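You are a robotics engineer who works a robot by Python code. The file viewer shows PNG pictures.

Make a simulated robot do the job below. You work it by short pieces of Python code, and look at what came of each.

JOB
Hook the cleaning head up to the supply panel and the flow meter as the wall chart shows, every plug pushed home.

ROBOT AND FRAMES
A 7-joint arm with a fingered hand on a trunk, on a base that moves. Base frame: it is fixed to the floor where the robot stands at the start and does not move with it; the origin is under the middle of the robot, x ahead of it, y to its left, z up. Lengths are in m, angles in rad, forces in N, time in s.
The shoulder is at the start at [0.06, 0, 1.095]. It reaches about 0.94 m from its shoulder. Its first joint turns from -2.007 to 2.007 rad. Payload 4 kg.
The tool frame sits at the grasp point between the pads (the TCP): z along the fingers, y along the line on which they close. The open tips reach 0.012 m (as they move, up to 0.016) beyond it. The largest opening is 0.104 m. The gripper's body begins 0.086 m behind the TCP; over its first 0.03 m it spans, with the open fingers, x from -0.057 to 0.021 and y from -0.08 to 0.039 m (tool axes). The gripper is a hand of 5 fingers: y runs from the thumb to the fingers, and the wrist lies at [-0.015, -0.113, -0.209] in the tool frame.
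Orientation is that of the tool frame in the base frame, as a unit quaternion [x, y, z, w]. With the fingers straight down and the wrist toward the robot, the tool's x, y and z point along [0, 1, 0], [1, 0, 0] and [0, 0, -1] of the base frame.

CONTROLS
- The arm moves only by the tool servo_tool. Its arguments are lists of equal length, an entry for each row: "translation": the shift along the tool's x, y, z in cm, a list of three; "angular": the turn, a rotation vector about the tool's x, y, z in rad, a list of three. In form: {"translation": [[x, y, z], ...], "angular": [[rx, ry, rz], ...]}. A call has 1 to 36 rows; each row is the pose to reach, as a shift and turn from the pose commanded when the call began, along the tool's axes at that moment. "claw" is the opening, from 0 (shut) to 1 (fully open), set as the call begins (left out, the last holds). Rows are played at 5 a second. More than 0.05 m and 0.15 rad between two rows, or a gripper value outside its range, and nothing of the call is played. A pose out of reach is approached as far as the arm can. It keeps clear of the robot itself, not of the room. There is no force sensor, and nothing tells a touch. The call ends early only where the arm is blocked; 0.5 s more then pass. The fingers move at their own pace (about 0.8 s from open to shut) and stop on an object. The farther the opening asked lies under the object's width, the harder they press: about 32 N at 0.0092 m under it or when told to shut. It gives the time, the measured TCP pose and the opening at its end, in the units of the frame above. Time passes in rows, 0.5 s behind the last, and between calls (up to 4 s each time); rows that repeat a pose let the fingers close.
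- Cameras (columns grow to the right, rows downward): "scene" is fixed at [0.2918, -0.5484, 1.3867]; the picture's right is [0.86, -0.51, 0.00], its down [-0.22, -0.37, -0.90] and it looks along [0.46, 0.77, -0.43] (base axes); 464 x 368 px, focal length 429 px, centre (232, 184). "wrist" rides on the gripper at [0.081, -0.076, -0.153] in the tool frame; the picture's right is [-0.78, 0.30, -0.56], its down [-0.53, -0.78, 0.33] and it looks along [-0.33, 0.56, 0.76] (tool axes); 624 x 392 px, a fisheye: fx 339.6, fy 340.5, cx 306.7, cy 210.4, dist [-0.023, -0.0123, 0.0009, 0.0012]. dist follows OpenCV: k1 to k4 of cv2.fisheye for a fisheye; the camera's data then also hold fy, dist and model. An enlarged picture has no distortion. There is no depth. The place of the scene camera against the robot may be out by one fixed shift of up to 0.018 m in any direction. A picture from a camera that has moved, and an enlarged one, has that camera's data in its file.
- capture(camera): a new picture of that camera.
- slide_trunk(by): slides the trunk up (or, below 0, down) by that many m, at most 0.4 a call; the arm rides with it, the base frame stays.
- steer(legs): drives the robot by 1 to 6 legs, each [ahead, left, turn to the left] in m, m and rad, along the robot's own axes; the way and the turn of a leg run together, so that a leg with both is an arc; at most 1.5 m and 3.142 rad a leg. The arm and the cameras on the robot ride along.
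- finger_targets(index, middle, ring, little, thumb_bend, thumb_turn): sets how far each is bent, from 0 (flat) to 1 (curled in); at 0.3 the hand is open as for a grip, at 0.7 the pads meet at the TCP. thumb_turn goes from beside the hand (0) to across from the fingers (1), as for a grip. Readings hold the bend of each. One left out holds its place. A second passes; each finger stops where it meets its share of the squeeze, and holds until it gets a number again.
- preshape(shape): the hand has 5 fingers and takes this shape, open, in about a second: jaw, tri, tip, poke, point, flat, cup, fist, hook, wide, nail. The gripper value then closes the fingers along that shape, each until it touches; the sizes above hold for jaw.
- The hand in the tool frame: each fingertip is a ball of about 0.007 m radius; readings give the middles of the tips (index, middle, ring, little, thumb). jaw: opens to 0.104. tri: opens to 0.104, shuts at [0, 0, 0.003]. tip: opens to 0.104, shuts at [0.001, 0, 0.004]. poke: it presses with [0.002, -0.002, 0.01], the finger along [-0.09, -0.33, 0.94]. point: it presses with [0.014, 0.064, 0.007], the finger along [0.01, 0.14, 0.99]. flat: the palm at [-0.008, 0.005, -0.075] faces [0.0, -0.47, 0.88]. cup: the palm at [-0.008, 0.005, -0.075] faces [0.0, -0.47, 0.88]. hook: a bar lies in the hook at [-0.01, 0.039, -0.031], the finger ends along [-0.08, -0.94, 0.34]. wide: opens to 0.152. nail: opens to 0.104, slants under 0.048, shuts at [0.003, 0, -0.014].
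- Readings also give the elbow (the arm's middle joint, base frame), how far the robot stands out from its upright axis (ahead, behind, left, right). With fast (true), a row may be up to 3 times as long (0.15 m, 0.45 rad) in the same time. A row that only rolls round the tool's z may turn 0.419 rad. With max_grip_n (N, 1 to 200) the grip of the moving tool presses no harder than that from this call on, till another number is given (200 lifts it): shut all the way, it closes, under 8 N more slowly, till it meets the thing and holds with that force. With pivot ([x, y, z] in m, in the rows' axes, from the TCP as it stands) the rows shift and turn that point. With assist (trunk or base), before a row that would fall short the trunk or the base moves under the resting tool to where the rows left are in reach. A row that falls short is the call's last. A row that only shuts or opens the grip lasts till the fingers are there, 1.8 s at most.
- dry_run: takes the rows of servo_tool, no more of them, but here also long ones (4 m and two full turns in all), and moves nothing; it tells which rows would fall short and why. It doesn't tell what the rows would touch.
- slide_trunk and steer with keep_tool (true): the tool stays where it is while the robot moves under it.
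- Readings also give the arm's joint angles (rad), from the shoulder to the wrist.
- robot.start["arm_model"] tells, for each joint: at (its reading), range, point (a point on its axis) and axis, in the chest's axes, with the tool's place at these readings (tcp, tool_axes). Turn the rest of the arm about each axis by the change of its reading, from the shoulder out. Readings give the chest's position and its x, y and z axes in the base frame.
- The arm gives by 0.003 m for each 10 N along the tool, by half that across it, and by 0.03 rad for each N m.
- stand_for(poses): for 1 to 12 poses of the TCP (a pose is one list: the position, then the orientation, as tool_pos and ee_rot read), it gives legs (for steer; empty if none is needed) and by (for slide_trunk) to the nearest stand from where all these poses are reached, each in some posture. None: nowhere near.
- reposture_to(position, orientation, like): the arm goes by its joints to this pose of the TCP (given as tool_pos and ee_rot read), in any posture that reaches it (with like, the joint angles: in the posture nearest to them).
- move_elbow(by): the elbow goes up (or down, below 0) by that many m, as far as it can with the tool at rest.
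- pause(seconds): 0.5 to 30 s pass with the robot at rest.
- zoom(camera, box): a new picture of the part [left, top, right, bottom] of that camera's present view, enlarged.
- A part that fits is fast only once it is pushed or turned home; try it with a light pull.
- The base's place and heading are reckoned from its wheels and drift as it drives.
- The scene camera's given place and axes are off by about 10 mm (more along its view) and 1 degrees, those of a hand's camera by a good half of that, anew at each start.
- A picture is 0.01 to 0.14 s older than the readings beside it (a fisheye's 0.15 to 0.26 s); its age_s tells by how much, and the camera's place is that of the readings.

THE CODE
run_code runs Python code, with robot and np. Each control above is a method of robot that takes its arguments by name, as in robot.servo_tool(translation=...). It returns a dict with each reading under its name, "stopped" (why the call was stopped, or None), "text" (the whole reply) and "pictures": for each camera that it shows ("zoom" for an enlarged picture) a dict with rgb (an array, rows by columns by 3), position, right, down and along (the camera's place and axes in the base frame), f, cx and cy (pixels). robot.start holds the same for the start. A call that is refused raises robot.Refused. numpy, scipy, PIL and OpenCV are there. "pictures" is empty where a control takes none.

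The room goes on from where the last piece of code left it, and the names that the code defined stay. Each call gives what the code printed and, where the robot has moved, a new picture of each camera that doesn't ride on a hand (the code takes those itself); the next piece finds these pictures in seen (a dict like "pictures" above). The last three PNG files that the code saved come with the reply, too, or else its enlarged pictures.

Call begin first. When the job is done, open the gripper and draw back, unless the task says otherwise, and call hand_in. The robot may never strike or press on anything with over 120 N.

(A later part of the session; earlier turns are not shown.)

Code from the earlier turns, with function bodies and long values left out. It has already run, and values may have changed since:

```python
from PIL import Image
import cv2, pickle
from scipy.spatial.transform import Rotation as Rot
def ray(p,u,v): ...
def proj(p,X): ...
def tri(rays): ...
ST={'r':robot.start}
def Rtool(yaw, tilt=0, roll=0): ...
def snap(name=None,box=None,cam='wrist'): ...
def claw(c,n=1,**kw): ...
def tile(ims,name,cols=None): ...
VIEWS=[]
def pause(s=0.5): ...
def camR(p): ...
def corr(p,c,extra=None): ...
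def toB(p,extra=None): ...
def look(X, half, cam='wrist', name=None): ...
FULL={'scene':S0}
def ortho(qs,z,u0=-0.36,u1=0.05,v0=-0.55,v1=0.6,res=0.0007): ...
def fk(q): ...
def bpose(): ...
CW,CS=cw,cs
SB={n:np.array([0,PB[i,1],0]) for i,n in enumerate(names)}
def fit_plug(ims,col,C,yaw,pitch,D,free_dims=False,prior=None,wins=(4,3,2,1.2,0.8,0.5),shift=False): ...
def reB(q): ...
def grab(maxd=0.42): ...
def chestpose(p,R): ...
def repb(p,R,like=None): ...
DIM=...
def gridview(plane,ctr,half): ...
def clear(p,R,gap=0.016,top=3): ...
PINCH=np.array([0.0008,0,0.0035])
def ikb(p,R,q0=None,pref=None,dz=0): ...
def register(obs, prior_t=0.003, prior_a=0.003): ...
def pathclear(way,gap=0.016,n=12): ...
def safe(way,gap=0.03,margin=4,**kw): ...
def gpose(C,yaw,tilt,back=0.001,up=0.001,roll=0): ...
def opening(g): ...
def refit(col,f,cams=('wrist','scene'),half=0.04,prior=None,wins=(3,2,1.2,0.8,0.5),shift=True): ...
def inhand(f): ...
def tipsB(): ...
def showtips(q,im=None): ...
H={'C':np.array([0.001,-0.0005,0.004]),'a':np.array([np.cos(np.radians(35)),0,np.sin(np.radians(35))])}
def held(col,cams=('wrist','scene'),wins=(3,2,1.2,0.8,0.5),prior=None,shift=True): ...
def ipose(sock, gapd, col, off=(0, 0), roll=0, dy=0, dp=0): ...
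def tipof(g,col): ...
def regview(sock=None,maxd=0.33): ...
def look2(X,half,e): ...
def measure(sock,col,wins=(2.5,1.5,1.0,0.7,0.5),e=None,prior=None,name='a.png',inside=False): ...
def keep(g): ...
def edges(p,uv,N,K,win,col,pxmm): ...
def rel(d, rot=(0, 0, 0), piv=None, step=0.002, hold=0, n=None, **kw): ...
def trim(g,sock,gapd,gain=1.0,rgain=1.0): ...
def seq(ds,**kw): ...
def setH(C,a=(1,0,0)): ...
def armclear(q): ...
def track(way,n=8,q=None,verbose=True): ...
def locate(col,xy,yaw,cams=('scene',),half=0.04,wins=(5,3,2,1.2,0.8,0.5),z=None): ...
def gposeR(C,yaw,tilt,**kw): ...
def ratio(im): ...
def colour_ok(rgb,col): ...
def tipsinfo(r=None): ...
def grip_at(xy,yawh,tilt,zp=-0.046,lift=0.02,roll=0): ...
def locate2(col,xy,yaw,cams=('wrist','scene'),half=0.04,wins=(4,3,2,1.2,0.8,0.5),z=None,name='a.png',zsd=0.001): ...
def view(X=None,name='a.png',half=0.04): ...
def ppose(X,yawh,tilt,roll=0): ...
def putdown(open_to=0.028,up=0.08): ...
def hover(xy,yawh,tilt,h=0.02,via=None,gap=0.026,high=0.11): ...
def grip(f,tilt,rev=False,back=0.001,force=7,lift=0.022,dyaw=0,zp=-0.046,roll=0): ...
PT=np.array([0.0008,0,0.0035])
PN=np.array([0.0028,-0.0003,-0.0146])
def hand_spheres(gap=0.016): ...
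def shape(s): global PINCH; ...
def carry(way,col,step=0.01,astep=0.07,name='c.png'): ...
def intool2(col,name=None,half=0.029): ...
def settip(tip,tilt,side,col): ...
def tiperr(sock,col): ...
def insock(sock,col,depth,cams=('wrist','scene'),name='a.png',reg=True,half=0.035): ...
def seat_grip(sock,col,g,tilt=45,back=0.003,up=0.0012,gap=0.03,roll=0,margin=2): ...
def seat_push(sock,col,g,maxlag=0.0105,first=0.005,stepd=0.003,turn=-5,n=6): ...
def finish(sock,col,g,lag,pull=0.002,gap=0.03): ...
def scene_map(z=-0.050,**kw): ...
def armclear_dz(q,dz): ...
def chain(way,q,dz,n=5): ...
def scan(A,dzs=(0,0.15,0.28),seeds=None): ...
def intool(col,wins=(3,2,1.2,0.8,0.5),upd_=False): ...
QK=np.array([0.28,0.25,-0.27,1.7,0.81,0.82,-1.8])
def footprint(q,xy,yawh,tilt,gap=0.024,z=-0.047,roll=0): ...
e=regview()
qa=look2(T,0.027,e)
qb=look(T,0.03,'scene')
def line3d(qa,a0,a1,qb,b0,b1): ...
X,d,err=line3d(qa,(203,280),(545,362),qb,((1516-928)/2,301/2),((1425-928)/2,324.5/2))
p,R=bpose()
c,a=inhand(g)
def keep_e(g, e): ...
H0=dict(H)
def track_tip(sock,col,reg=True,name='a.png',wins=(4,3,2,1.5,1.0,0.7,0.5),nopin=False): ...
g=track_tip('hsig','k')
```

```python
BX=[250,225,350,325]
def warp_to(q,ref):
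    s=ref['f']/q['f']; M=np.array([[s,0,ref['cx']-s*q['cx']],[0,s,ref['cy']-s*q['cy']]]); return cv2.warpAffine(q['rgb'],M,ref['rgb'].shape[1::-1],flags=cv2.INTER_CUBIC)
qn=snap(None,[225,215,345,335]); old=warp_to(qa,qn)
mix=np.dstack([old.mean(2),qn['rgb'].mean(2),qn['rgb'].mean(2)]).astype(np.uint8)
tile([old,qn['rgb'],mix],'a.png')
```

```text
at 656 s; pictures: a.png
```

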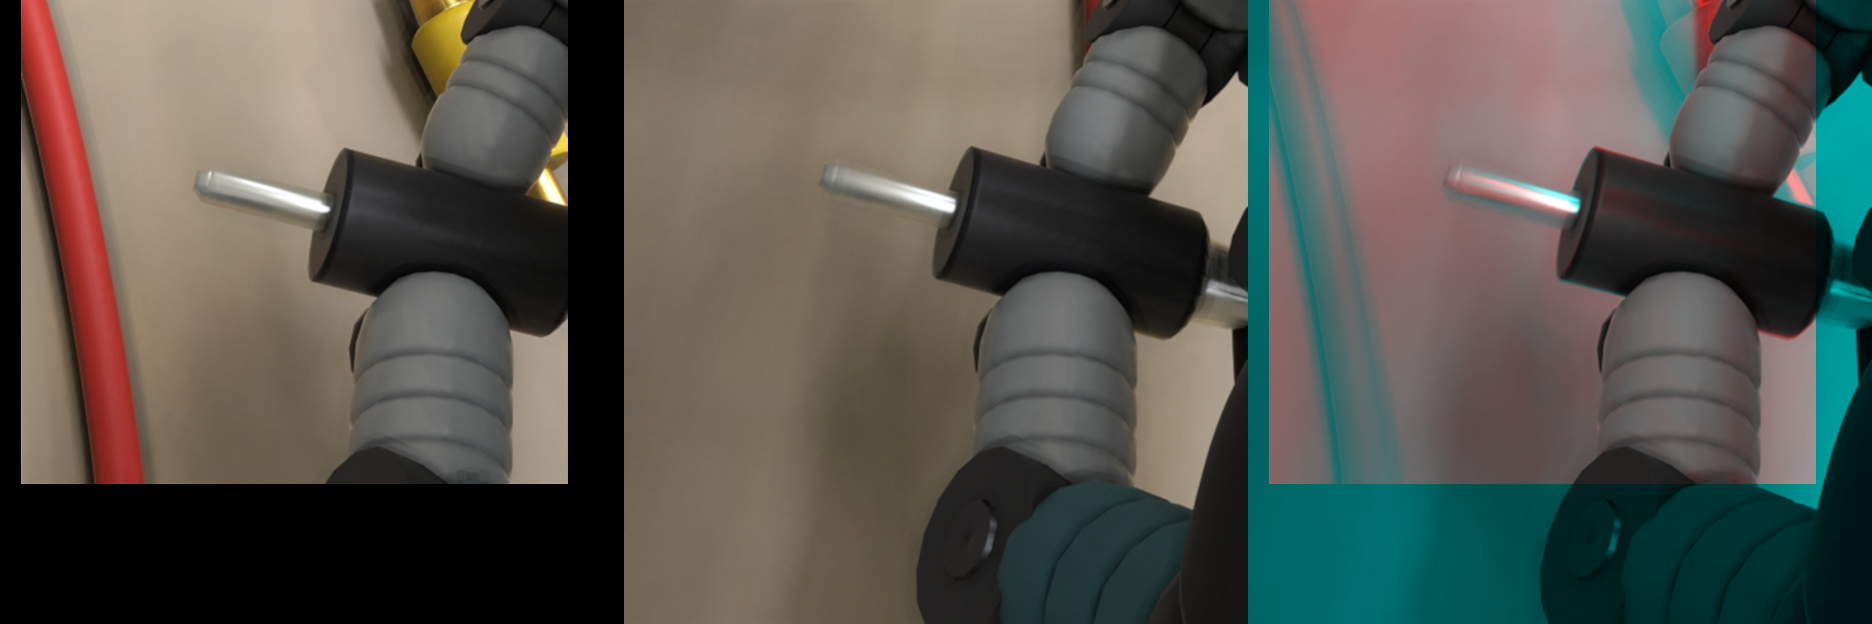

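```python
def camtool(w):
    return np.round(w['tR'].T@(w['position']-w['tp'])*1000,1), np.round(np.degrees(Rot.from_matrix(w['tR'].T@camR(w)).as_rotvec()),2)
for w in VIEWS[:20]: print(*camtool(w))
print('now',*camtool(qn))
r=pause(0.5); w=snap(); print(*camtool(w), r['tool_pos'], qn['tp'], w['position'], qn['position'])
```

```text
[  80.8  -76.4 -150.9] [-38.7   38.37 143.62]
[  79.9  -76.6 -151.8] [-38.53  38.39 143.7 ]
[  81.4  -76.4 -152.3] [-38.81  38.66 143.51]
[  80.9  -77.5 -151.1] [-38.84  38.64 143.46]
[  79.8  -75.5 -152.1] [-38.56  38.49 143.64]
[  79.7  -77.4 -151.9] [-38.5   38.45 143.58]
[  80.4  -78.8 -151.2] [-38.66  38.59 143.81]
[  82.2  -78.4 -152.5] [-38.82  38.61 143.62]
[  80.6  -77.  -151.5] [-38.65  38.5  143.62]
[  79.8  -76.9 -151.7] [-38.57  38.48 143.6 ]
[  81.1  -75.9 -150.9] [-38.73  38.42 143.64]
[  80.3  -76.5 -150.3] [-38.51  38.63 143.82]
[  80.1  -74.7 -151.6] [-38.62  38.5  143.78]
[  81.9  -76.2 -150.6] [-38.61  38.52 143.79]
[  81.   -77.  -152.5] [-38.87  38.61 143.53]
[  81.   -75.7 -152.2] [-38.74  38.5  143.62]
[  81.8  -77.8 -151.1] [-38.65  38.75 143.66]
[  82.8  -76.8 -150.3] [-38.62  38.43 143.63]
[  80.6  -77.3 -151.6] [-38.66  38.69 143.45]
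[  80.5  -76.5 -151.9] [-38.6   38.51 143.71]
now [  79.5  -76.4 -151.1] [-38.61  38.47 143.79]
[  79.5  -76.4 -151.1] [-38.61  38.48 143.8 ] [0.8005, 0.0707, 0.8219] [0.8005 0.0707 0.8219] [0.8175 0.1513 0.9899] [0.8175 0.1513 0.9899]
at 657 s; pictures: scene
```

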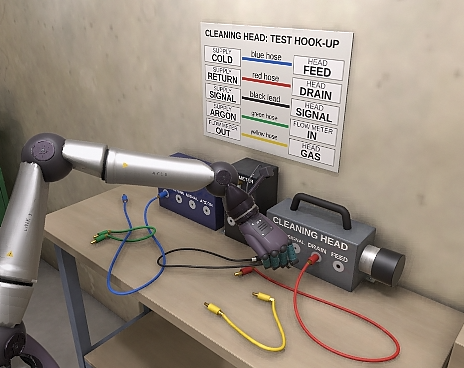

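```python
ws_=[corr(w,CW) for w in VIEWS if 'tR' in w]
TC=np.mean([w['tR'].T@(w['position']-w['tp']) for w in ws_],axis=0); RC=Rot.from_matrix([w['tR'].T@camR(w) for w in ws_]).mean().as_matrix(); print(len(ws_),TC)
def toolof(q):
    R=camR(q)@RC.T; return q['position']-R@TC,R
def fused():
    FULL['wrist']=snap(); p,R=toolof(toB(FULL['wrist'])); p2,R2=bpose(); return 0.68*p+0.32*p2,R
def Hfrom(g,q):
    p,R=toolof(q); H['C'],H['a']=R.T@(g['C']-p),R.T@g['a']; D=None
    print('H',np.round(H['C']*1000,1),round(np.degrees(np.arctan2(H['a'][2],H['a'][0])),1),round(np.degrees(np.arcsin(H['a'][1])),1))
def inhand(f):
    p,R=toolof(toB(FULL['wrist'])); return R.T@(f['C']-p),R.T@f['a']
def tiperr(sock,col):
    p,R=fused(); t=p+R@(H['C']+H['a']*(DIM[col][1]/2+DIM[col][3]))-SB[sock]; a=R@H['a']
    print('  tip by readings',np.round(t*1000,1),'yaw,pitch',np.round(np.degrees([np.arctan2(a[1],a[0]),np.arcsin(a[2])]),1)); return t
g2=fit_plug([qa,qb],'k',X-d*0.0267,np.arctan2(d[1],d[0]),np.arcsin(d[2]),DIM['k'],prior=[0.0006]*3+[0.05,0.05],wins=(0.8,0.6,0.5,0.4)); Hfrom(g2,qa)
def track_tip(sock,col,reg=True,name='a.png',wins=(2,1.5,1.0,0.7,0.5),nopin=False,update=True):
    e=regview() if reg else np.zeros(6)
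    if not reg: FULL['wrist']=snap()
    p,R=toolof(toB(FULL['wrist'],e)); C=p+R@H['C']; a=R@H['a']; hl=DIM[col][1]/2+DIM[col][3]
    q=look2(C+0.008*a,0.032,e); q['nopin']=nopin
    g=fit_plug([q],col,C,np.arctan2(a[1],a[0]),np.arcsin(a[2]),DIM[col],prior=[0.001]*3+[0.05,0.012],wins=wins)
    O=q['position']; n=R[:,2]
    def onp(X,X0): return O+(X-O)*((X0-O)@n)/((X-O)@n)
    T0=C+a*hl; T=onp(tipof(g,col),T0); C1=onp(g['C'],C)
    a1=(T-C1)/np.linalg.norm(T-C1); t=T-SB[sock]
    print('tip-socket',np.round(t*1000,1),'shift in hand',np.round(R.T@(T-T0)*1000,1),'yaw,pitch',np.round(np.degrees([np.arctan2(a1[1],a1[0]),np.arcsin(a1[2])]),1),g['n'],tipsinfo())
    o=g['ov'][0]; uv=proj(q,SB[sock]); cv2.drawMarker(o,(int(uv[0]),int(uv[1])),(255,255,0),0,9)
    if name: Image.fromarray(o).save(name)
    if update: H['C'],H['a']=R.T@(T-a1*hl-p),R.T@a1
    return dict(C=T-a1*hl,a=a1,tip=t,e=e,ov=o)
g=track_tip('hsig','k'); tiperr('hsig','k')
```

```text
20 [ 0.0773 -0.0745 -0.1485]
H [  3.6  -1.  -11.9] 18.4 -10.1
reg ['hsig', 'feed'] [ 0.06 -0.54  0.57 -0.69 -0.2   0.06] 0.01
tip-socket [-31.7  -1.    0.4] shift in hand [-0.1  0.1 -0. ] yaw,pitch [-0.2 -0.2] [48] gap 0.0090 tips [  2.8   9.8 -13.3   2.9 -13.9 -15.3]
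  tip by readings [-31.3  -0.4   0.1] yaw,pitch [-0.2 -0.2]
at 657 s; pictures: a.png
```

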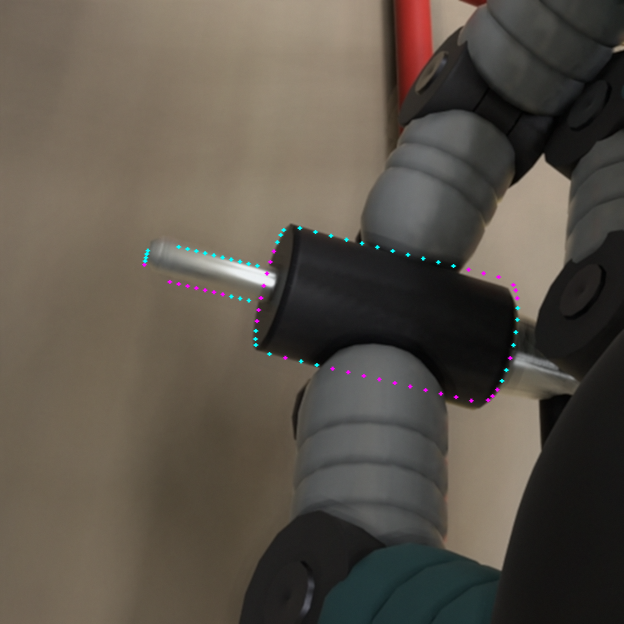

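```python
H['C']=H['C']+np.array([0,0.0004,0])
rel([0.028,0.0012,-0.0003],step=0.005); pause(0.5); t=tiperr('hsig','k')
rel([-0.002-t[0],-0.5*t[1],-0.5*t[2]]); pause(0.5); t=tiperr('hsig','k')
rel([0.007,0,0],step=0.001); pause(0.5); t=tiperr('hsig','k'); view()
```

```text
moved [26.8  1.2  0. ] asked [28.   1.2 -0.3] rot [ 0.  -0.  -0.1] gap 0.0089 [  2.8   9.8 -13.3   2.9 -13.9 -15.3]
  tip by readings [-3.7  0.3  0.4] yaw,pitch [-0.1 -0.1]
moved [ 0.8  0.6 -1.3] asked [ 1.7 -0.1 -0.2] rot [0. 0. 0.] gap 0.0089 [  2.8   9.8 -13.3   2.9 -13.9 -15.3]
  tip by readings [-1.2  0.4  0.5] yaw,pitch [-0.2 -0.2]
moved [7.2 0.5 1.2] asked [7. 0. 0.] rot [ 0.1 -0.  -0.1] gap 0.0087 [  3.3   9.8 -14.7   1.9 -14.7 -14.7]
  tip by readings [ 4.7 -0.1  0.8] yaw,pitch [-0.2 -0.1]
at 663 s; pictures: scene, a.png
```

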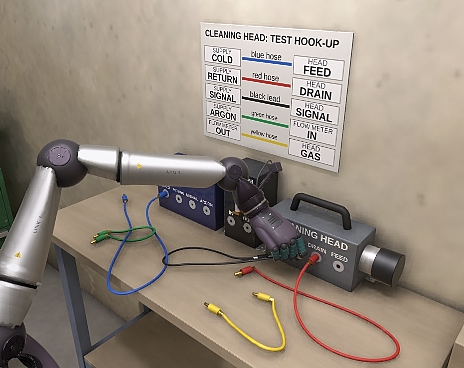

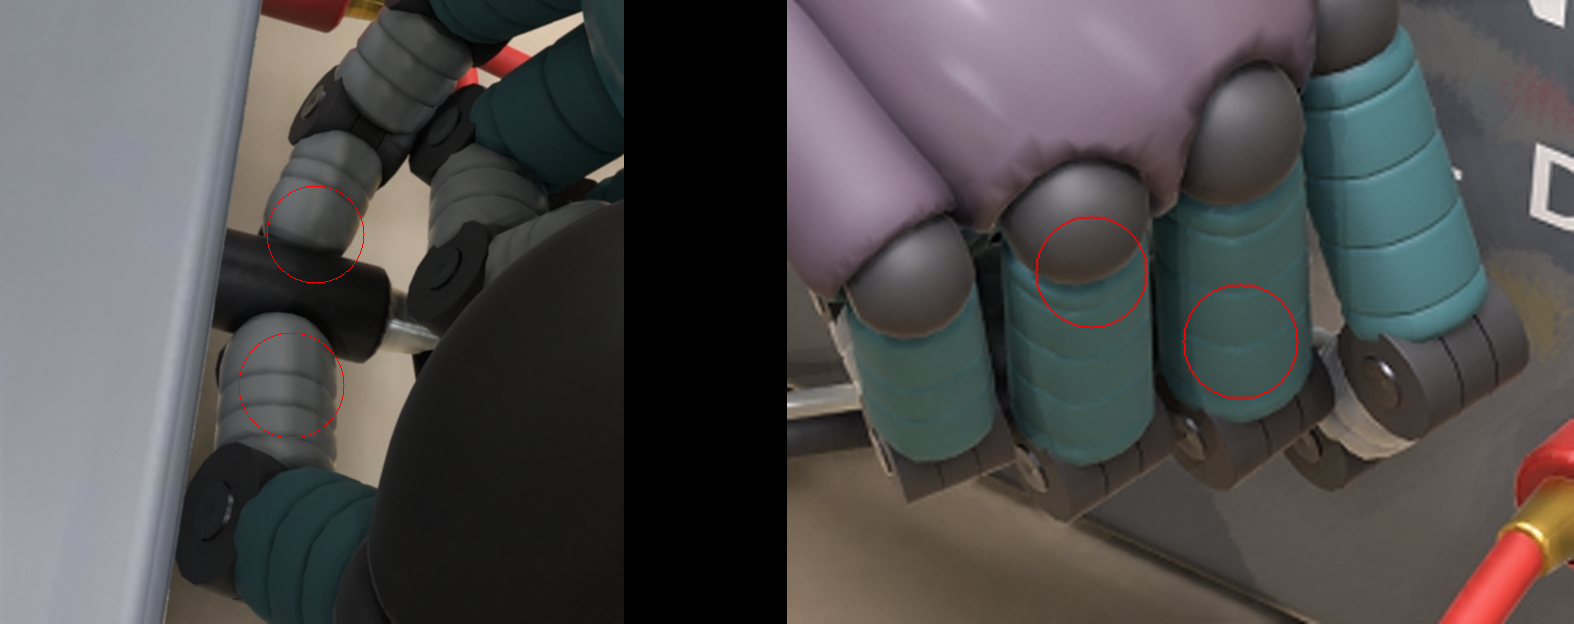

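```python
rel([0.006,0,-0.0004],step=0.001); pause(0.5); t=tiperr('hsig','k')
q2=snap(None,[225,215,345,335]); mix=np.dstack([qn['rgb'].mean(2),q2['rgb'].mean(2),q2['rgb'].mean(2)]).astype(np.uint8); tile([q2,mix],'a.png')
```

```text
moved [ 6.3 -1.4 -1.7] asked [ 6.   0.  -0.4] rot [-0.2 -0.1  0.1] gap 0.0078 [  3.8   8.8 -13.7   0.9 -13.3 -14.7]
  tip by readings [10.  -1.5 -0.3] yaw,pitch [-0.1  0. ]
at 665 s; pictures: scene, a.png
```

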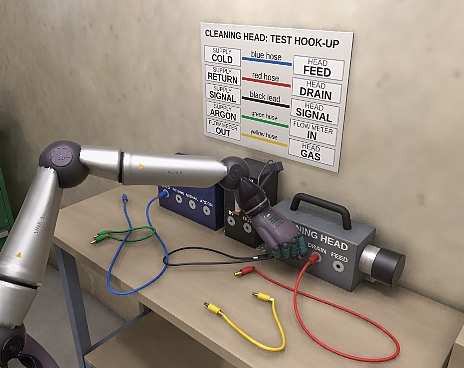

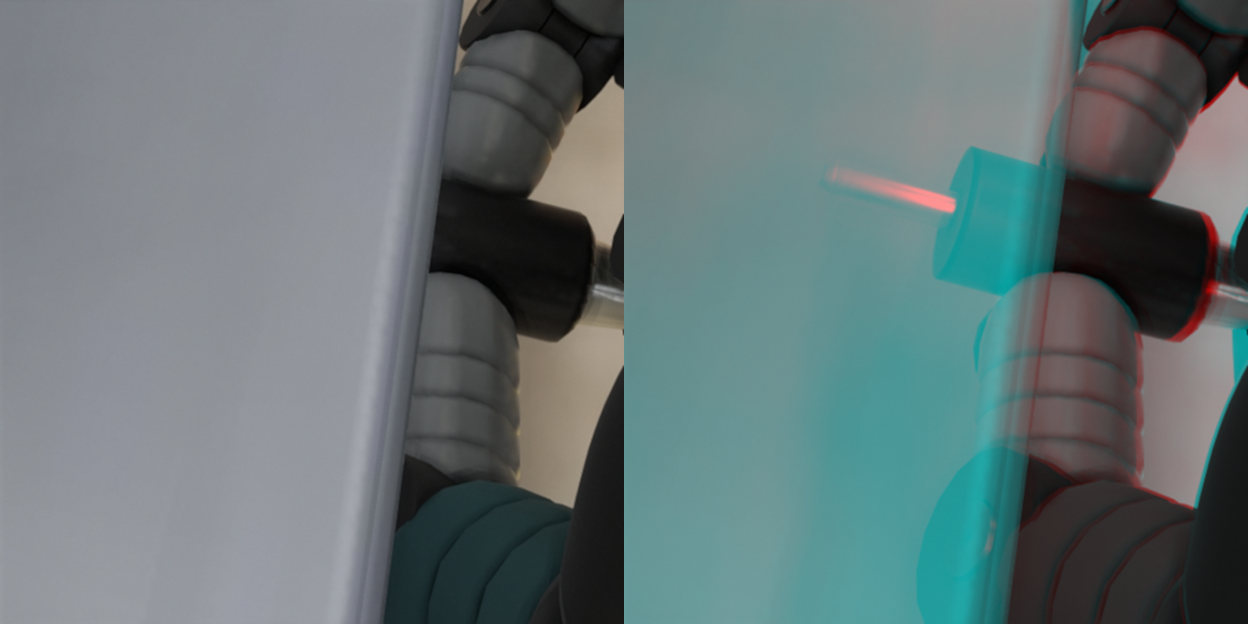

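```python
rel([-0.001,0,0]); claw(opening(0.021),4,max_grip_n=200)
rel([-0.010,0,0.04],step=0.008)
safe((np.array([-0.11,-0.11,0.11]),Rtool(0,35)),step=0.02); shape('tip'); claw(opening(0.028),3)
g=insock('hsig','k',0.009)
```

```text
moved [-0.2  0.1 -0.2] asked [-1.  0.  0.] rot [0. 0. 0.] gap 0.0078 [  3.8   8.8 -13.7   0.9 -13.3 -14.7]
moved [-11.3   0.1  42.3] asked [-10.   0.  40.] rot [0.1 0.1 0. ] gap 0.0223 [  1.3  18.7 -14.    2.6 -18.2 -14.5]
at [-0.1099 -0.1098  0.1073] err [ 0.1  0.2 -2.7] [ 0.02 -0.37  0.11] gap 0.0223 q [-1.14, 0.312, -1.679, 1.74, -0.099, 0.648, 1.421]
reg ['out', 'gas', 'feed'] [-0.24 -0.99 -0.63 -0.2   0.87 -1.64] 0.02
hsig depth 8.02 of 13.7 off [ 0.2 -0.8] yaw,pitch [-0.5  1.7] [46, 43]
at 674 s; pictures: scene, a.png
```

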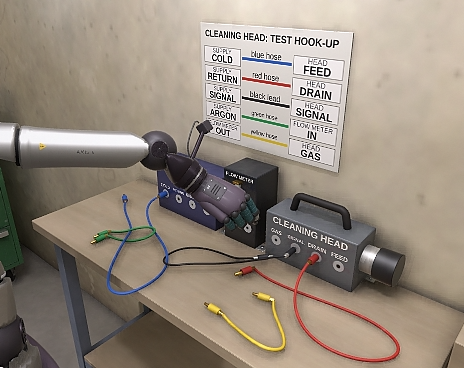

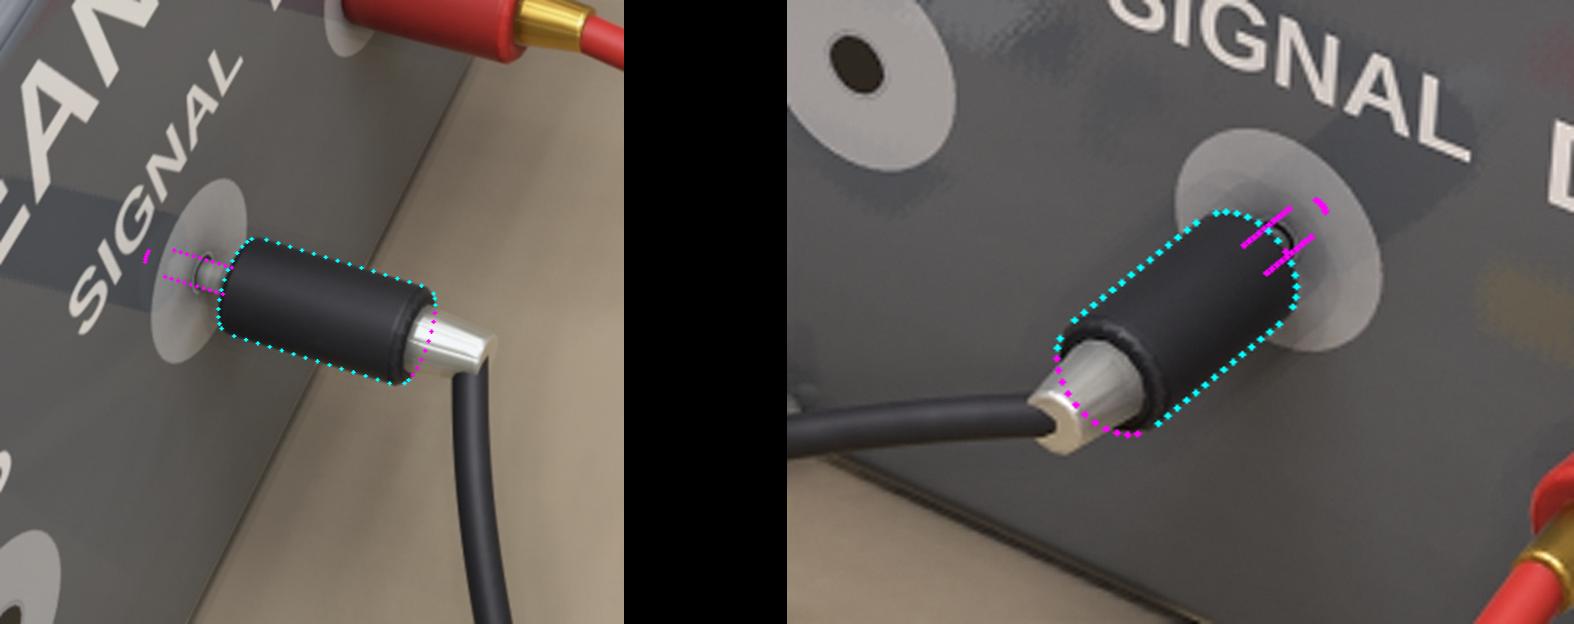

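```python
def seat_grip(sock,col,g,tilt=45,back=0.003,up=0.0012,gap=0.028,roll=0,margin=2):
    C=g['C']; p,R=ppose(C+[-back,0,up],0,tilt,roll)
    safe([(p+[-0.015,0,0.035],R),(p+[-0.002,0,0.008],R)],step=0.012,astep=0.08,gap=gap,margin=margin,quiet=True); pause(0.5)
    for i in range(2):
        pp,RR=fused(); d=C+[-back,0,up]-(pp+RR@PINCH)
        if i==0 or np.linalg.norm(d)>0.0011: rel(d*(1 if i==0 else 0.7),step=0.004); pause(0.5)
    pp,RR=fused(); print('pinch-plug',np.round((pp+RR@PINCH-C)*1000,1),'q',ST['r']['joint angles'])
    claw(0,5,max_grip_n=200); pause(0.5); print('closed',tipsinfo())
def seat_push(sock,col,g,maxlag=0.0105,first=0.005,stepd=0.003,turn=-5,n=6):
    l=DIM[col][3]; u0=fused()[0][0]; cmd=0
    for i in range(n):
        d=first if i==0 else stepd; rel([d,0,0],step=0.001); cmd+=d
        if i==0 and turn: rel([0,0,0],[0,0,np.radians(turn)],g['C'])
        pause(0.5); g=insock(sock,col,g['tip'][0],cams=('wrist',)); lag=cmd-(fused()[0][0]-u0); print('  lag %.1f'%(lag*1000))
        if g['tip'][0]>l-0.0004 or lag>maxlag: break
    return g,lag
seat_grip('hsig','k',g)
g,lag=seat_push('hsig','k',g,maxlag=0.008)
```

```text
moved [  2.3  -2.  -10.1] asked [ 1.7 -1.1 -8.8] rot [0. 0. 0.] gap 0.0261 [  0.5  20.7   3.8  -0.2 -22.4   2.3]
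moved [0.3 1.9 1.7] asked [-0.4  0.7  0.7] rot [0. 0. 0.] gap 0.0261 [  0.5  20.7   3.8  -0.2 -22.4   2.3]
pinch-plug [-3.   0.6  0.5] q [-0.375, 0.524, -0.984, 1.735, 0.199, 0.185, 1.337]
closed gap 0.0067 tips [  1.3  10.1   3.7   0.2 -12.2   2.1]
moved [ 1.3 -1.4 -1.2] asked [5. 0. 0.] rot [ 0.1  0.2 -0.4] gap 0.0053 [  1.3  10.1   3.7  -1.  -10.7   2.2]
moved [ 0.1 -0.1  0.1] asked [-0.   0.3  0. ] rot [-0.5 -0.3 -4.8] gap 0.0052 [  1.8  11.3   3.5  -2.4 -10.5   2.4]
reg ['gas', 'feed'] [-1.14 -1.09  0.36 -0.58  0.54 -2.01] 0.03
hsig depth 8.05 of 13.7 off [-0.9  0.5] yaw,pitch [ 2.  -0.7] [35]
  lag 2.9
moved [ 0.3  0.1 -0.9] asked [3. 0. 0.] rot [ 0.1  0.2 -0.1] gap 0.0058 [  1.3  11.5   3.6  -2.4 -10.5   2.4]
reg ['gas', 'feed'] [ 0.53  0.83  0.17  0.57 -0.35  0.07] 0.01
hsig depth 8.82 of 13.7 off [-0.8  0.4] yaw,pitch [ 1.6 -0.5] [35]
  lag 6.7
moved [2.3 0.4 0.1] asked [3. 0. 0.] rot [ 0.1  0.1 -0.1] gap 0.0058 [  1.3  11.5   3.6  -2.4 -10.5   2.4]
reg ['gas', 'feed'] [-0.16 -0.28 -0.44  0.29  0.37 -0.63] 0.01
hsig depth 9.84 of 13.7 off [-0.7  0.3] yaw,pitch [ 1.5 -0. ] [36]
  lag 7.2
moved [ 3.9  0.5 -0.4] asked [3. 0. 0.] rot [ 0.1 -0.2  0.1] gap 0.0057 [  1.5   9.1   3.7  -1.  -10.1   2.2]
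reg ['gas', 'feed'] [-0.3   0.46  0.33  0.38  0.14 -1.13] 0.02
hsig depth 14.02 of 13.7 off [-0.4  0.3] yaw,pitch [ 0.9 -1.1] [36]
  lag 6.6
at 690 s; pictures: scene, a.png
```

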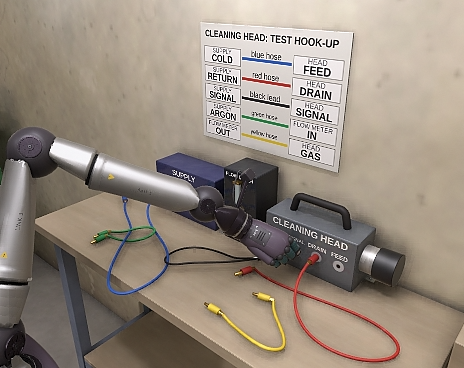

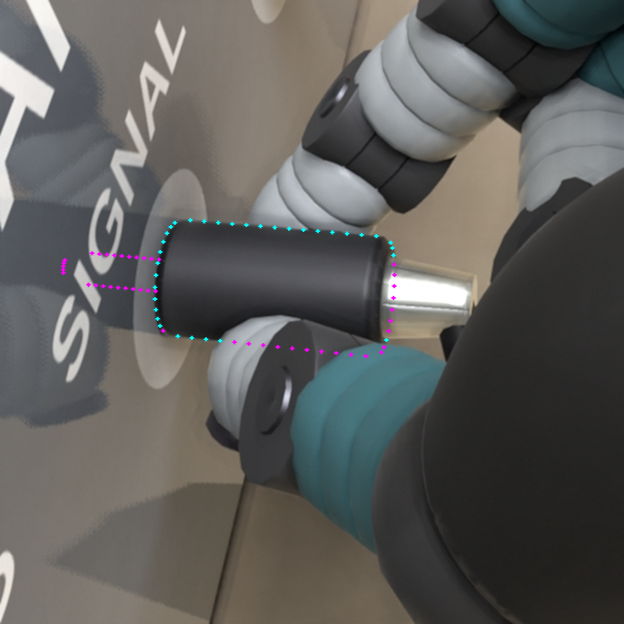

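```python
g=finish('hsig','k',g,lag,gap=0.026)
safe((np.array([-0.11,-0.11,0.11]),Rtool(5,30)),step=0.02); pause(0.5)
g=insock('hsig','k',0.014)
PARK=(np.array([-0.10,0.33,0.18]),Rtool(30,20))
safe([(np.array([-0.11,0.05,0.17]),Rtool(10,20)),PARK],step=0.025)
Image.fromarray(scene_map()).save('b.png')
```

```text
moved [-1.6  0.9  0.2] asked [-8.6  0.   0. ] rot [-0.  -0.2  0.3] gap 0.0057 [  1.5   9.1   3.7   2.2 -11.    1.9]
reg ['gas', 'feed'] [-0.44 -0.37 -0.17 -0.02  0.39 -0.69] 0.01
hsig depth 14.31 of 13.7 off [ 0.2 -0.1] yaw,pitch [-0.5 -0.2] [34]
moved [-12.5  -0.7  38.8] asked [-12.   0.  40.] rot [0. 0. 0.] gap 0.025 [  0.   20.3   4.2   0.4 -21.5   3.2]
at [-0.1104 -0.1091  0.1076] err [-0.4  0.9 -2.4] [ 0.07  0.08 -0.06] gap 0.0248 q [-1.045, 0.244, -1.555, 1.682, -0.141, 0.724, 1.316]
reg ['out', 'gas'] [-0.23 -0.35 -0.32 -0.27  0.45 -0.39] 0.01
hsig depth 14.19 of 13.7 off [0.2 0.4] yaw,pitch [-0.6 -0.7] [46, 45]
at [-0.0992  0.3298  0.1818] err [ 0.8 -0.2  1.8] [-0.06 -0.04 -0.09] gap 0.0248 q [-1.442, 0.574, -1.372, 1.1, 0.028, 1.395, 1.424]
at 702 s; pictures: scene, a.png, b.png
```

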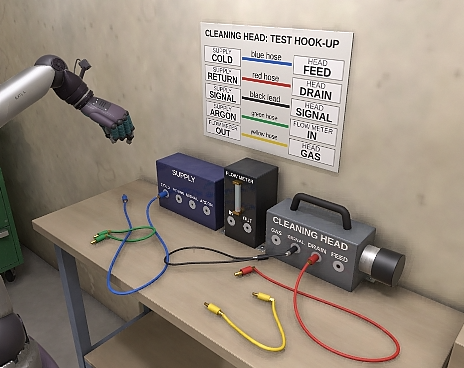

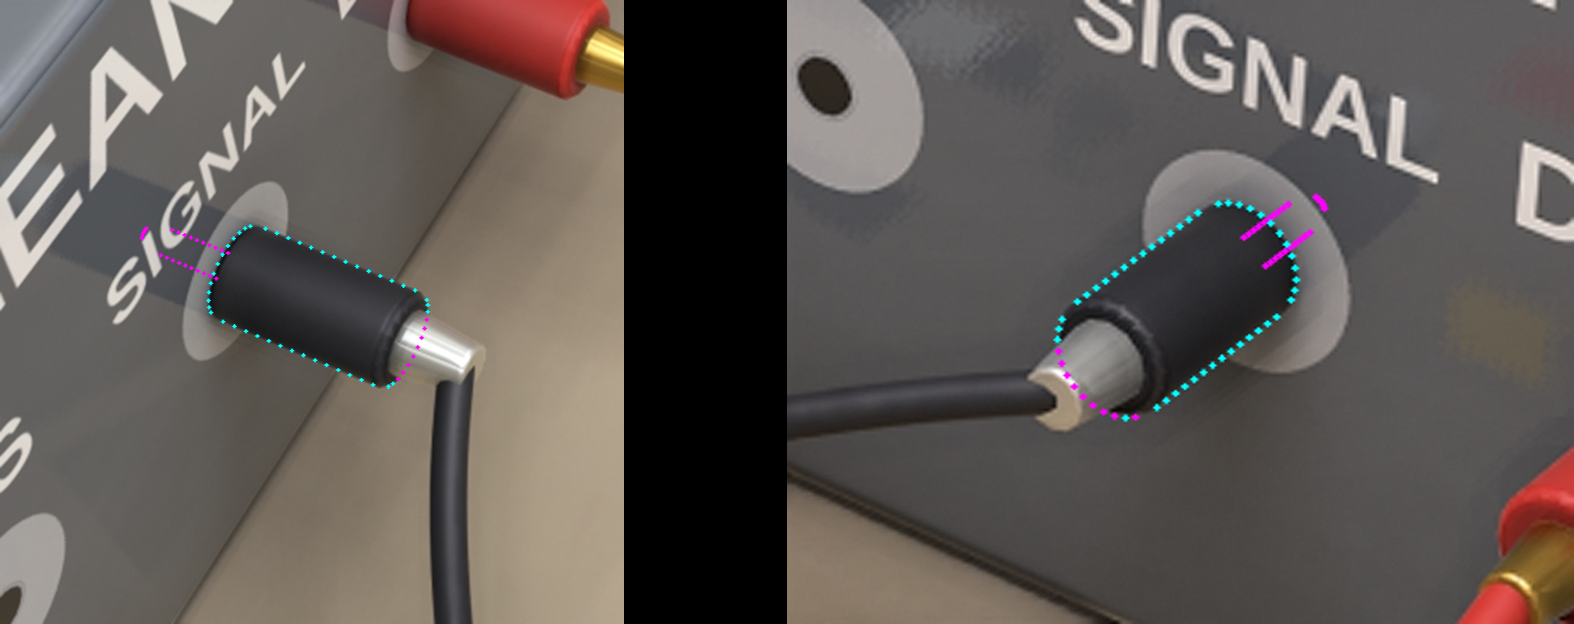

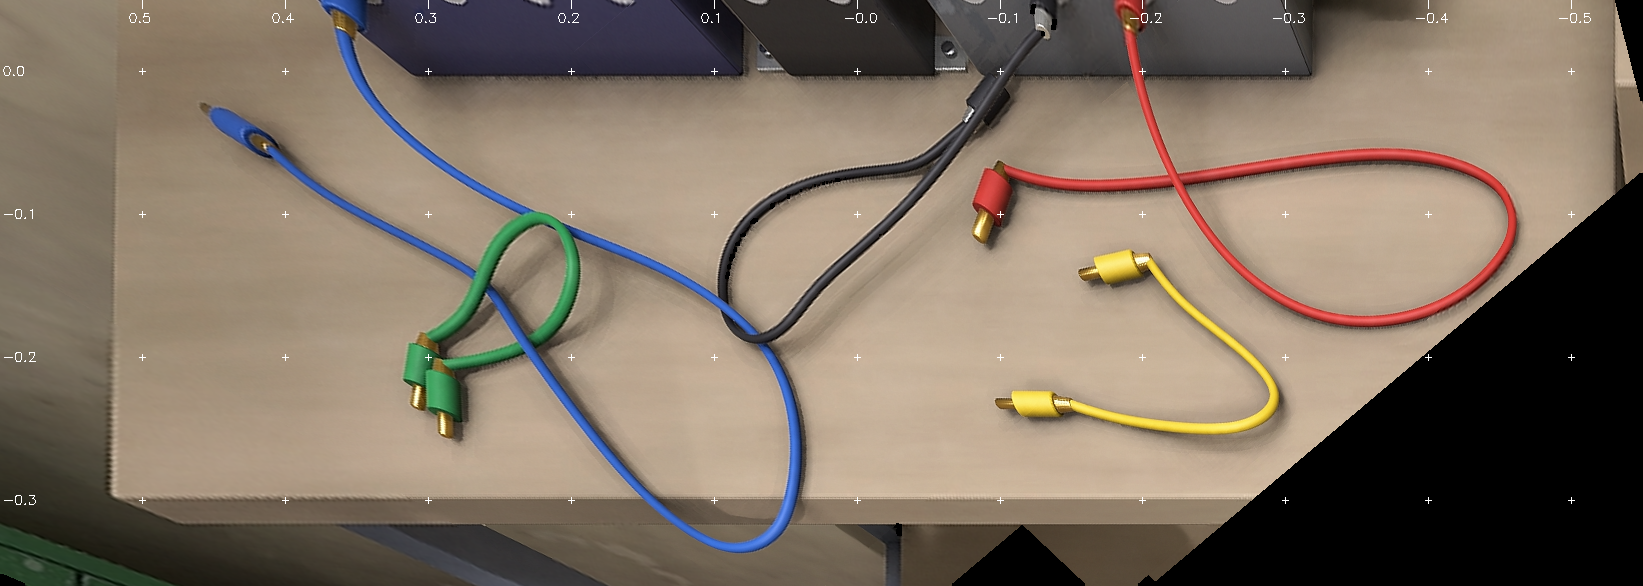

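```python
A=ppose([-0.12,-0.06,0.09],95,-10); q,e,m=ikb(*A,QK,QK); print(q,e)
safe((np.array([-0.14,0.1,0.18]),Rtool(60,5)),step=0.025)
repb(*A,like=q); claw(opening(0.022),2); pause(0.5)
FULL['wrist']=snap(); d=look([-0.08,0.0,-0.048],0.13)
Image.fromarray(ortho([d],-0.051,-0.23,0.01,-0.16,0.16,0.0003)).save('b.png')
Image.fromarray(FULL['wrist']['rgb']).save('a.png')
```

```text
[ 0.1205  0.0759 -0.3048  1.578   0.2602  0.8604 -0.6725] 0.00024242005508565256
at [-0.1387  0.1012  0.1821] err [1.3 1.2 2.1] [ 0.04 -0.25  0.04] gap 0.0248 q [-1.887, 0.188, -2.005, 1.463, -0.031, 1.131, 0.483]
repost None [0.7072, 0.157, 0.9258] [0.031, 0.075, -0.398, 1.585, 0.272, 0.857, -0.682]
at 711 s; pictures: scene, b.png, a.png
```

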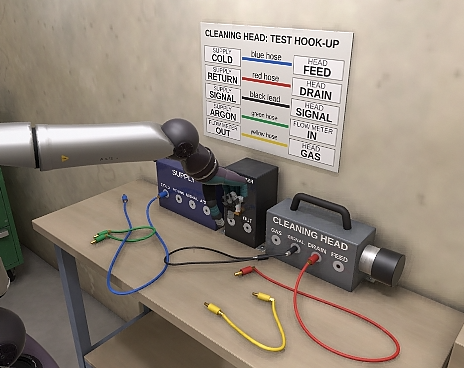

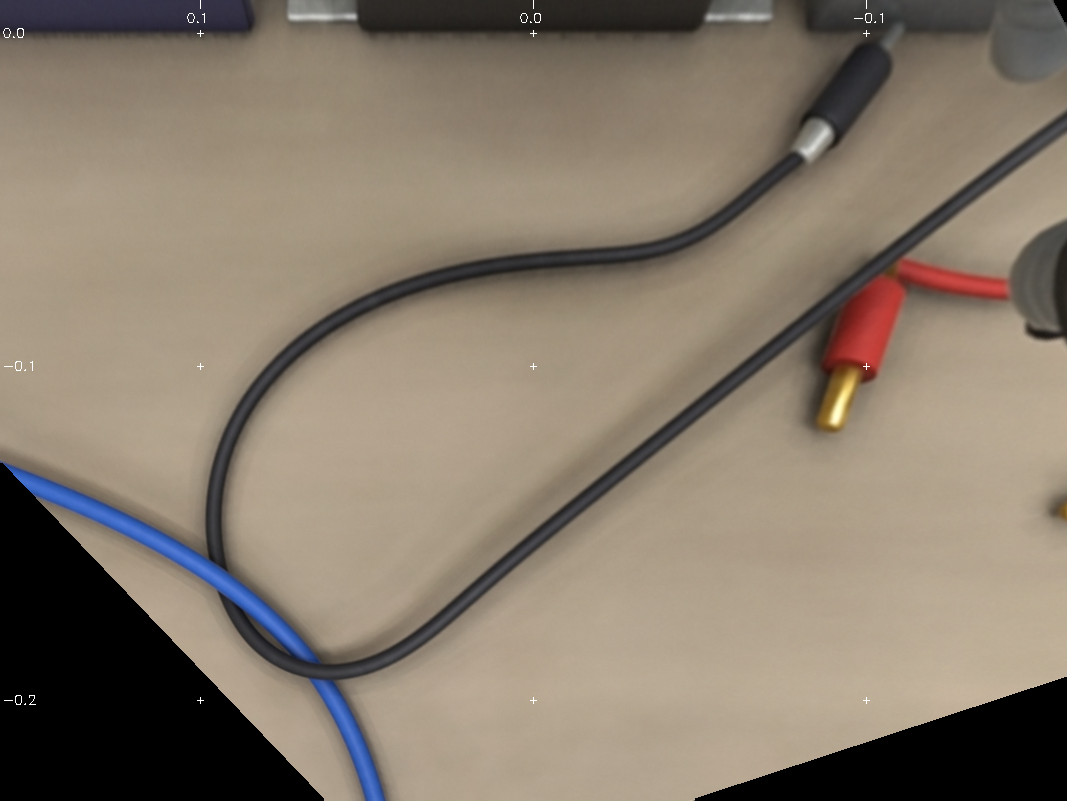

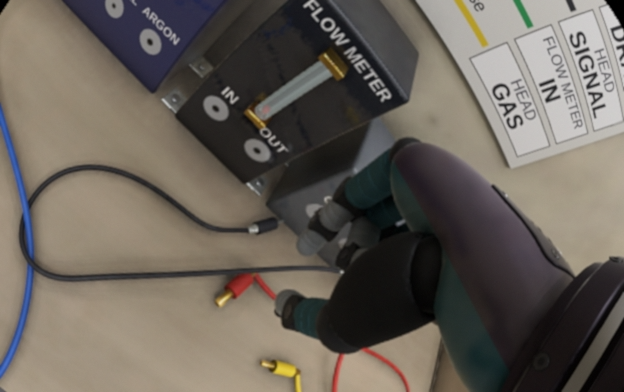

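```python
print(bpose())
```

```text
(array([-0.1192, -0.0605,  0.0922]), array([[-0.0871,  0.996 ,  0.019 ],
       [ 0.9812,  0.0891, -0.1709],
       [-0.1719,  0.0037, -0.9851]]))
at 711 s; pictures: none, as the robot has not moved
```

```python
w=robot.capture(camera='wrist')['pictures']['wrist']; s=robot.capture(camera='scene')['pictures']['scene']
Image.fromarray(w['rgb']).resize((1248,784),Image.BICUBIC).save('w.png')
Image.fromarray(s['rgb']).resize((1160,920),Image.BICUBIC).save('s.png')
```

```text
at 711 s; pictures: w.png, s.png
```

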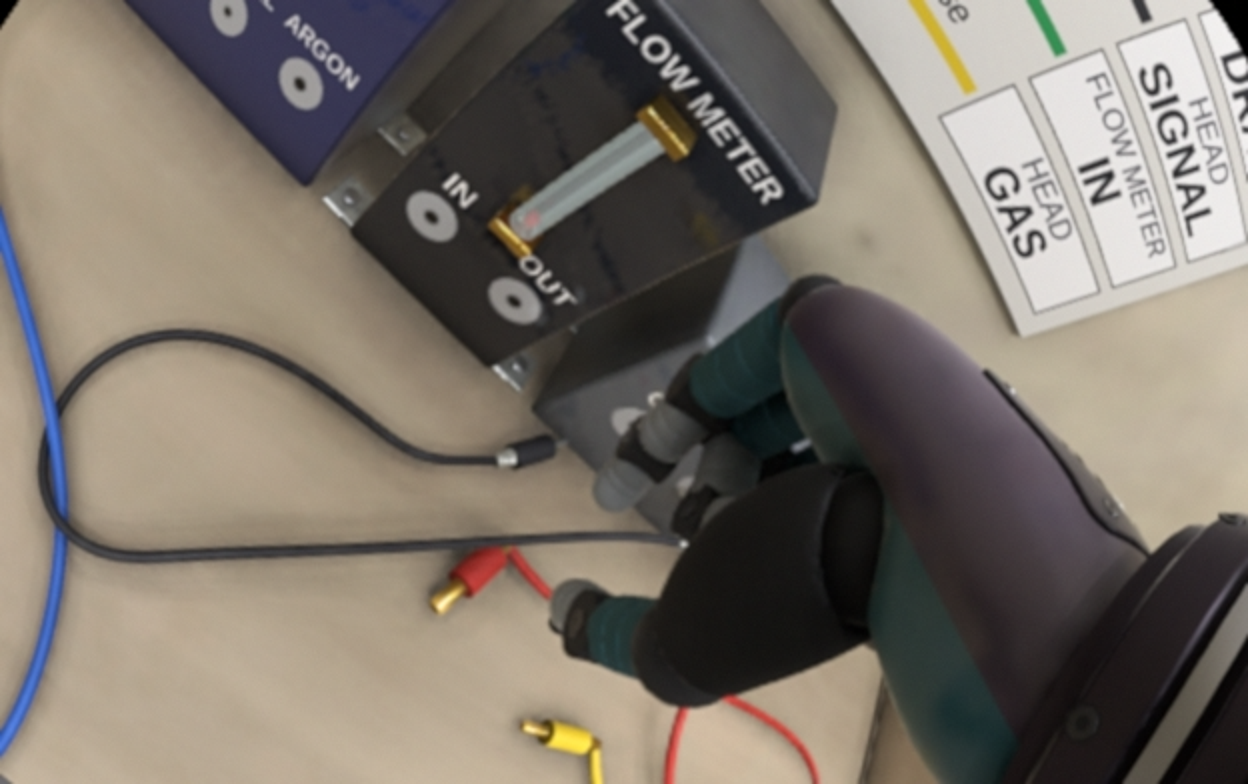

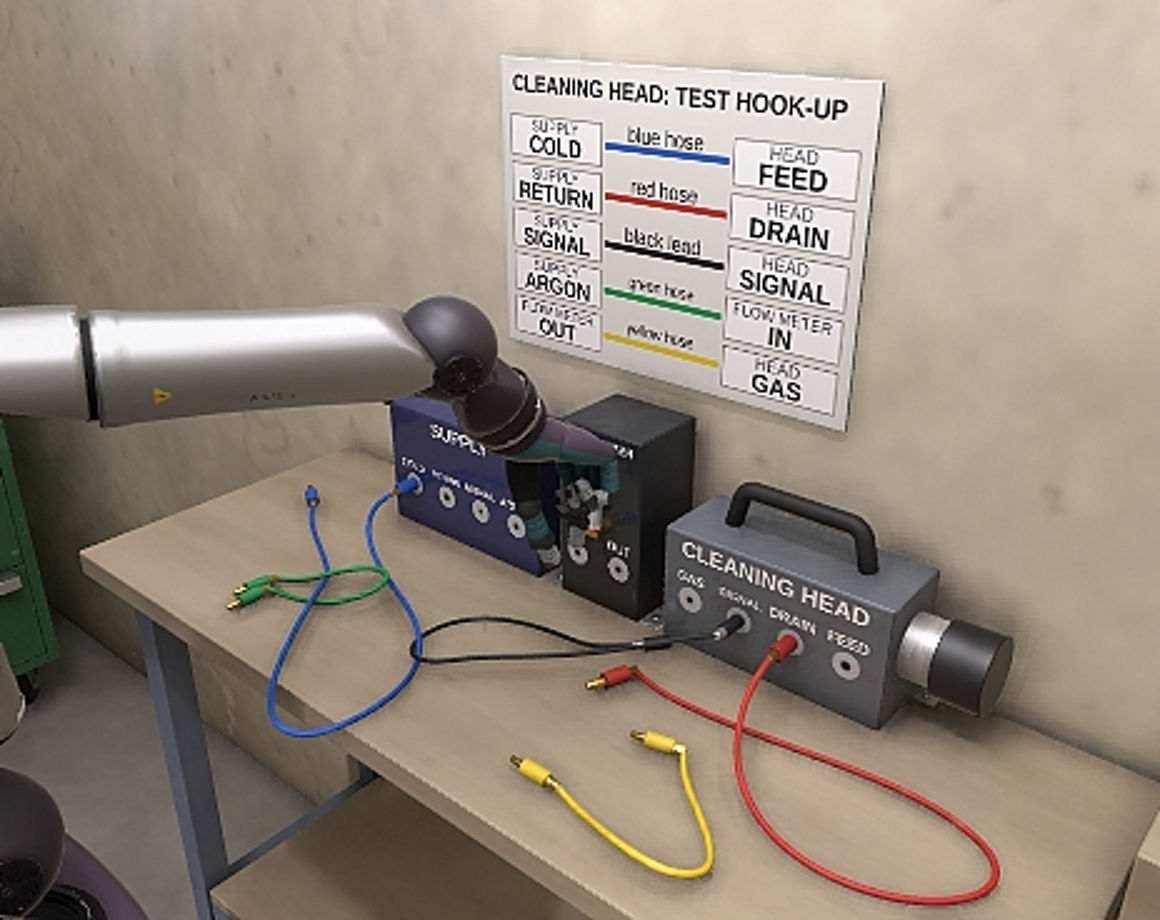

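```python
for X in [(-0.068,0.005),(-0.075,0.035),(-0.063,-0.045)]:
  for yaw,tilt,roll in [(95,-10,0),(95,0,0),(95,0,10),(95,0,-10),(95,-10,10),(95,-10,-10),(80,0,0),(110,0,0)]:
    A=ppose(np.r_[X,-0.047],yaw,tilt,roll)
    print(X,yaw,tilt,roll,clear(*A,0.02,4))
print(PINCH,PT,PN)
```

```text
(-0.068, 0.005) 95 -10 0 [(-0.8, 'table', 'index'), (0.4, 'table', 'thumb'), (2.6, 'tube', 'mid'), (4.7, 'tube', 'ring')]
(-0.068, 0.005) 95 0 0 [(-0.7, 'table', 'index'), (0.3, 'table', 'thumb'), (1.3, 'tube', 'mid'), (5.4, 'tube', 'index')]
(-0.068, 0.005) 95 0 10 [(-11.6, 'tube', 'mid'), (-3.7, 'table', 'index'), (-0.8, 'tube', 'index'), (-0.5, 'tube', 'ring')]
(-0.068, 0.005) 95 0 -10 [(-2.8, 'table', 'thumb'), (2.3, 'table', 'index'), (14.0, 'tube', 'mid'), (16.3, 'tube', 'index')]
(-0.068, 0.005) 95 -10 10 [(-9.9, 'tube', 'ring'), (-7.8, 'tube', 'mid'), (-3.8, 'table', 'index'), (3.5, 'table', 'thumb')]
(-0.068, 0.005) 95 -10 -10 [(-2.7, 'table', 'thumb'), (2.2, 'table', 'index'), (15.1, 'tube', 'mid'), (19.6, 'tube', 'ring')]
(-0.068, 0.005) 80 0 0 [(-0.7, 'table', 'index'), (0.3, 'table', 'thumb'), (1.1, 'tube', 'index'), (4.3, 'tube', 'mid')]
(-0.068, 0.005) 110 0 0 [(-2.5, 'tube', 'ring'), (-0.7, 'table', 'index'), (0.3, 'table', 'thumb'), (0.9, 'tube', 'mid')]
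(-0.075, 0.035) 95 -10 0 [(-0.8, 'table', 'index'), (0.4, 'table', 'thumb'), (14.0, 'tube', 'ring'), (20.3, 'tube', 'little')]
(-0.075, 0.035) 95 0 0 [(-0.7, 'table', 'index'), (0.3, 'table', 'thumb'), (10.4, 'tube', 'ring'), (14.7, 'tube', 'mid')]
(-0.075, 0.035) 95 0 10 [(-3.7, 'table', 'index'), (-3.5, 'tube', 'ring'), (3.4, 'table', 'thumb'), (4.5, 'tube', 'little')]
(-0.075, 0.035) 95 0 -10 [(-2.8, 'table', 'thumb'), (2.3, 'table', 'index'), (24.4, 'tube', 'mid'), (24.9, 'tube', 'ring')]
(-0.075, 0.035) 95 -10 10 [(-3.8, 'table', 'index'), (3.5, 'table', 'thumb'), (3.5, 'tube', 'ring'), (4.6, 'tube', 'little')]
(-0.075, 0.035) 95 -10 -10 [(-2.7, 'table', 'thumb'), (2.2, 'table', 'index'), (26.9, 'tube', 'ring'), (30.8, 'tube', 'mid')]
(-0.075, 0.035) 80 0 0 [(-0.7, 'table', 'index'), (0.3, 'table', 'thumb'), (12.3, 'tube', 'mid'), (18.9, 'tube', 'ring')]
(-0.075, 0.035) 110 0 0 [(-0.7, 'table', 'index'), (0.3, 'table', 'thumb'), (5.6, 'tube', 'ring'), (8.1, 'tube', 'little')]
(-0.063, -0.045) 95 -10 0 [(-0.8, 'table', 'index'), (0.4, 'table', 'thumb'), (1.0, 'tube', 'index'), (16.1, 'fm', 'mid')]
(-0.063, -0.045) 95 0 0 [(-0.7, 'table', 'index'), (0.3, 'table', 'thumb'), (10.7, 'tube', 'index'), (14.8, 'fm', 'mid')]
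(-0.063, -0.045) 95 0 10 [(-3.7, 'table', 'index'), (1.1, 'fm', 'mid'), (3.4, 'table', 'thumb'), (3.9, 'fm', 'index')]
(-0.063, -0.045) 95 0 -10 [(-2.8, 'table', 'thumb'), (2.3, 'table', 'index'), (20.3, 'tube', 'index'), (23.0, 'fm', 'mid')]
(-0.063, -0.045) 95 -10 10 [(-3.8, 'table', 'index'), (-3.6, 'tube', 'index'), (2.3, 'fm', 'mid'), (3.5, 'table', 'thumb')]
(-0.063, -0.045) 95 -10 -10 [(-2.7, 'table', 'thumb'), (2.2, 'table', 'index'), (14.0, 'tube', 'index'), (23.7, 'fm', 'mid')]
(-0.063, -0.045) 80 0 0 [(-0.7, 'table', 'index'), (0.3, 'table', 'thumb'), (14.6, 'fm', 'index'), (19.0, 'fm', 'mid')]
(-0.063, -0.045) 110 0 0 [(-0.7, 'table', 'index'), (0.3, 'table', 'thumb'), (6.7, 'tube', 'index'), (13.0, 'fm', 'ring')]
[0.0008 0.     0.0035] [0.0008 0.     0.0035] [ 0.0028 -0.0003 -0.0146]
at 711 s; pictures: none, as the robot has not moved
```

```python
A=ppose([-0.075,0.035,-0.047],100,-10,-3)
safe([(A[0]+[-0.02,0,0.12],A[1]),(A[0]+[-0.005,0,0.05],A[1]),(A[0]+[0,0,0.02],A[1])],step=0.02,gap=0.022); pause(0.6)
FULL['wrist']=snap()
q=look([-0.075,0.035,-0.05],0.06)
im=footprint(q,[-0.075,0.035],100,-10,0.02,-0.047,-3)
tile([im,cv2.resize(FULL['wrist']['rgb'],(993,624))],'a.png')
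```

```text
at [-0.0742  0.0346 -0.0216] err [ 0.9 -0.2  1.8] [-0.17  0.38 -0.08] gap 0.0212 q [0.003, 0.187, -0.183, 1.812, 0.279, 0.45, -0.609]
at 714 s; pictures: scene, a.png
```

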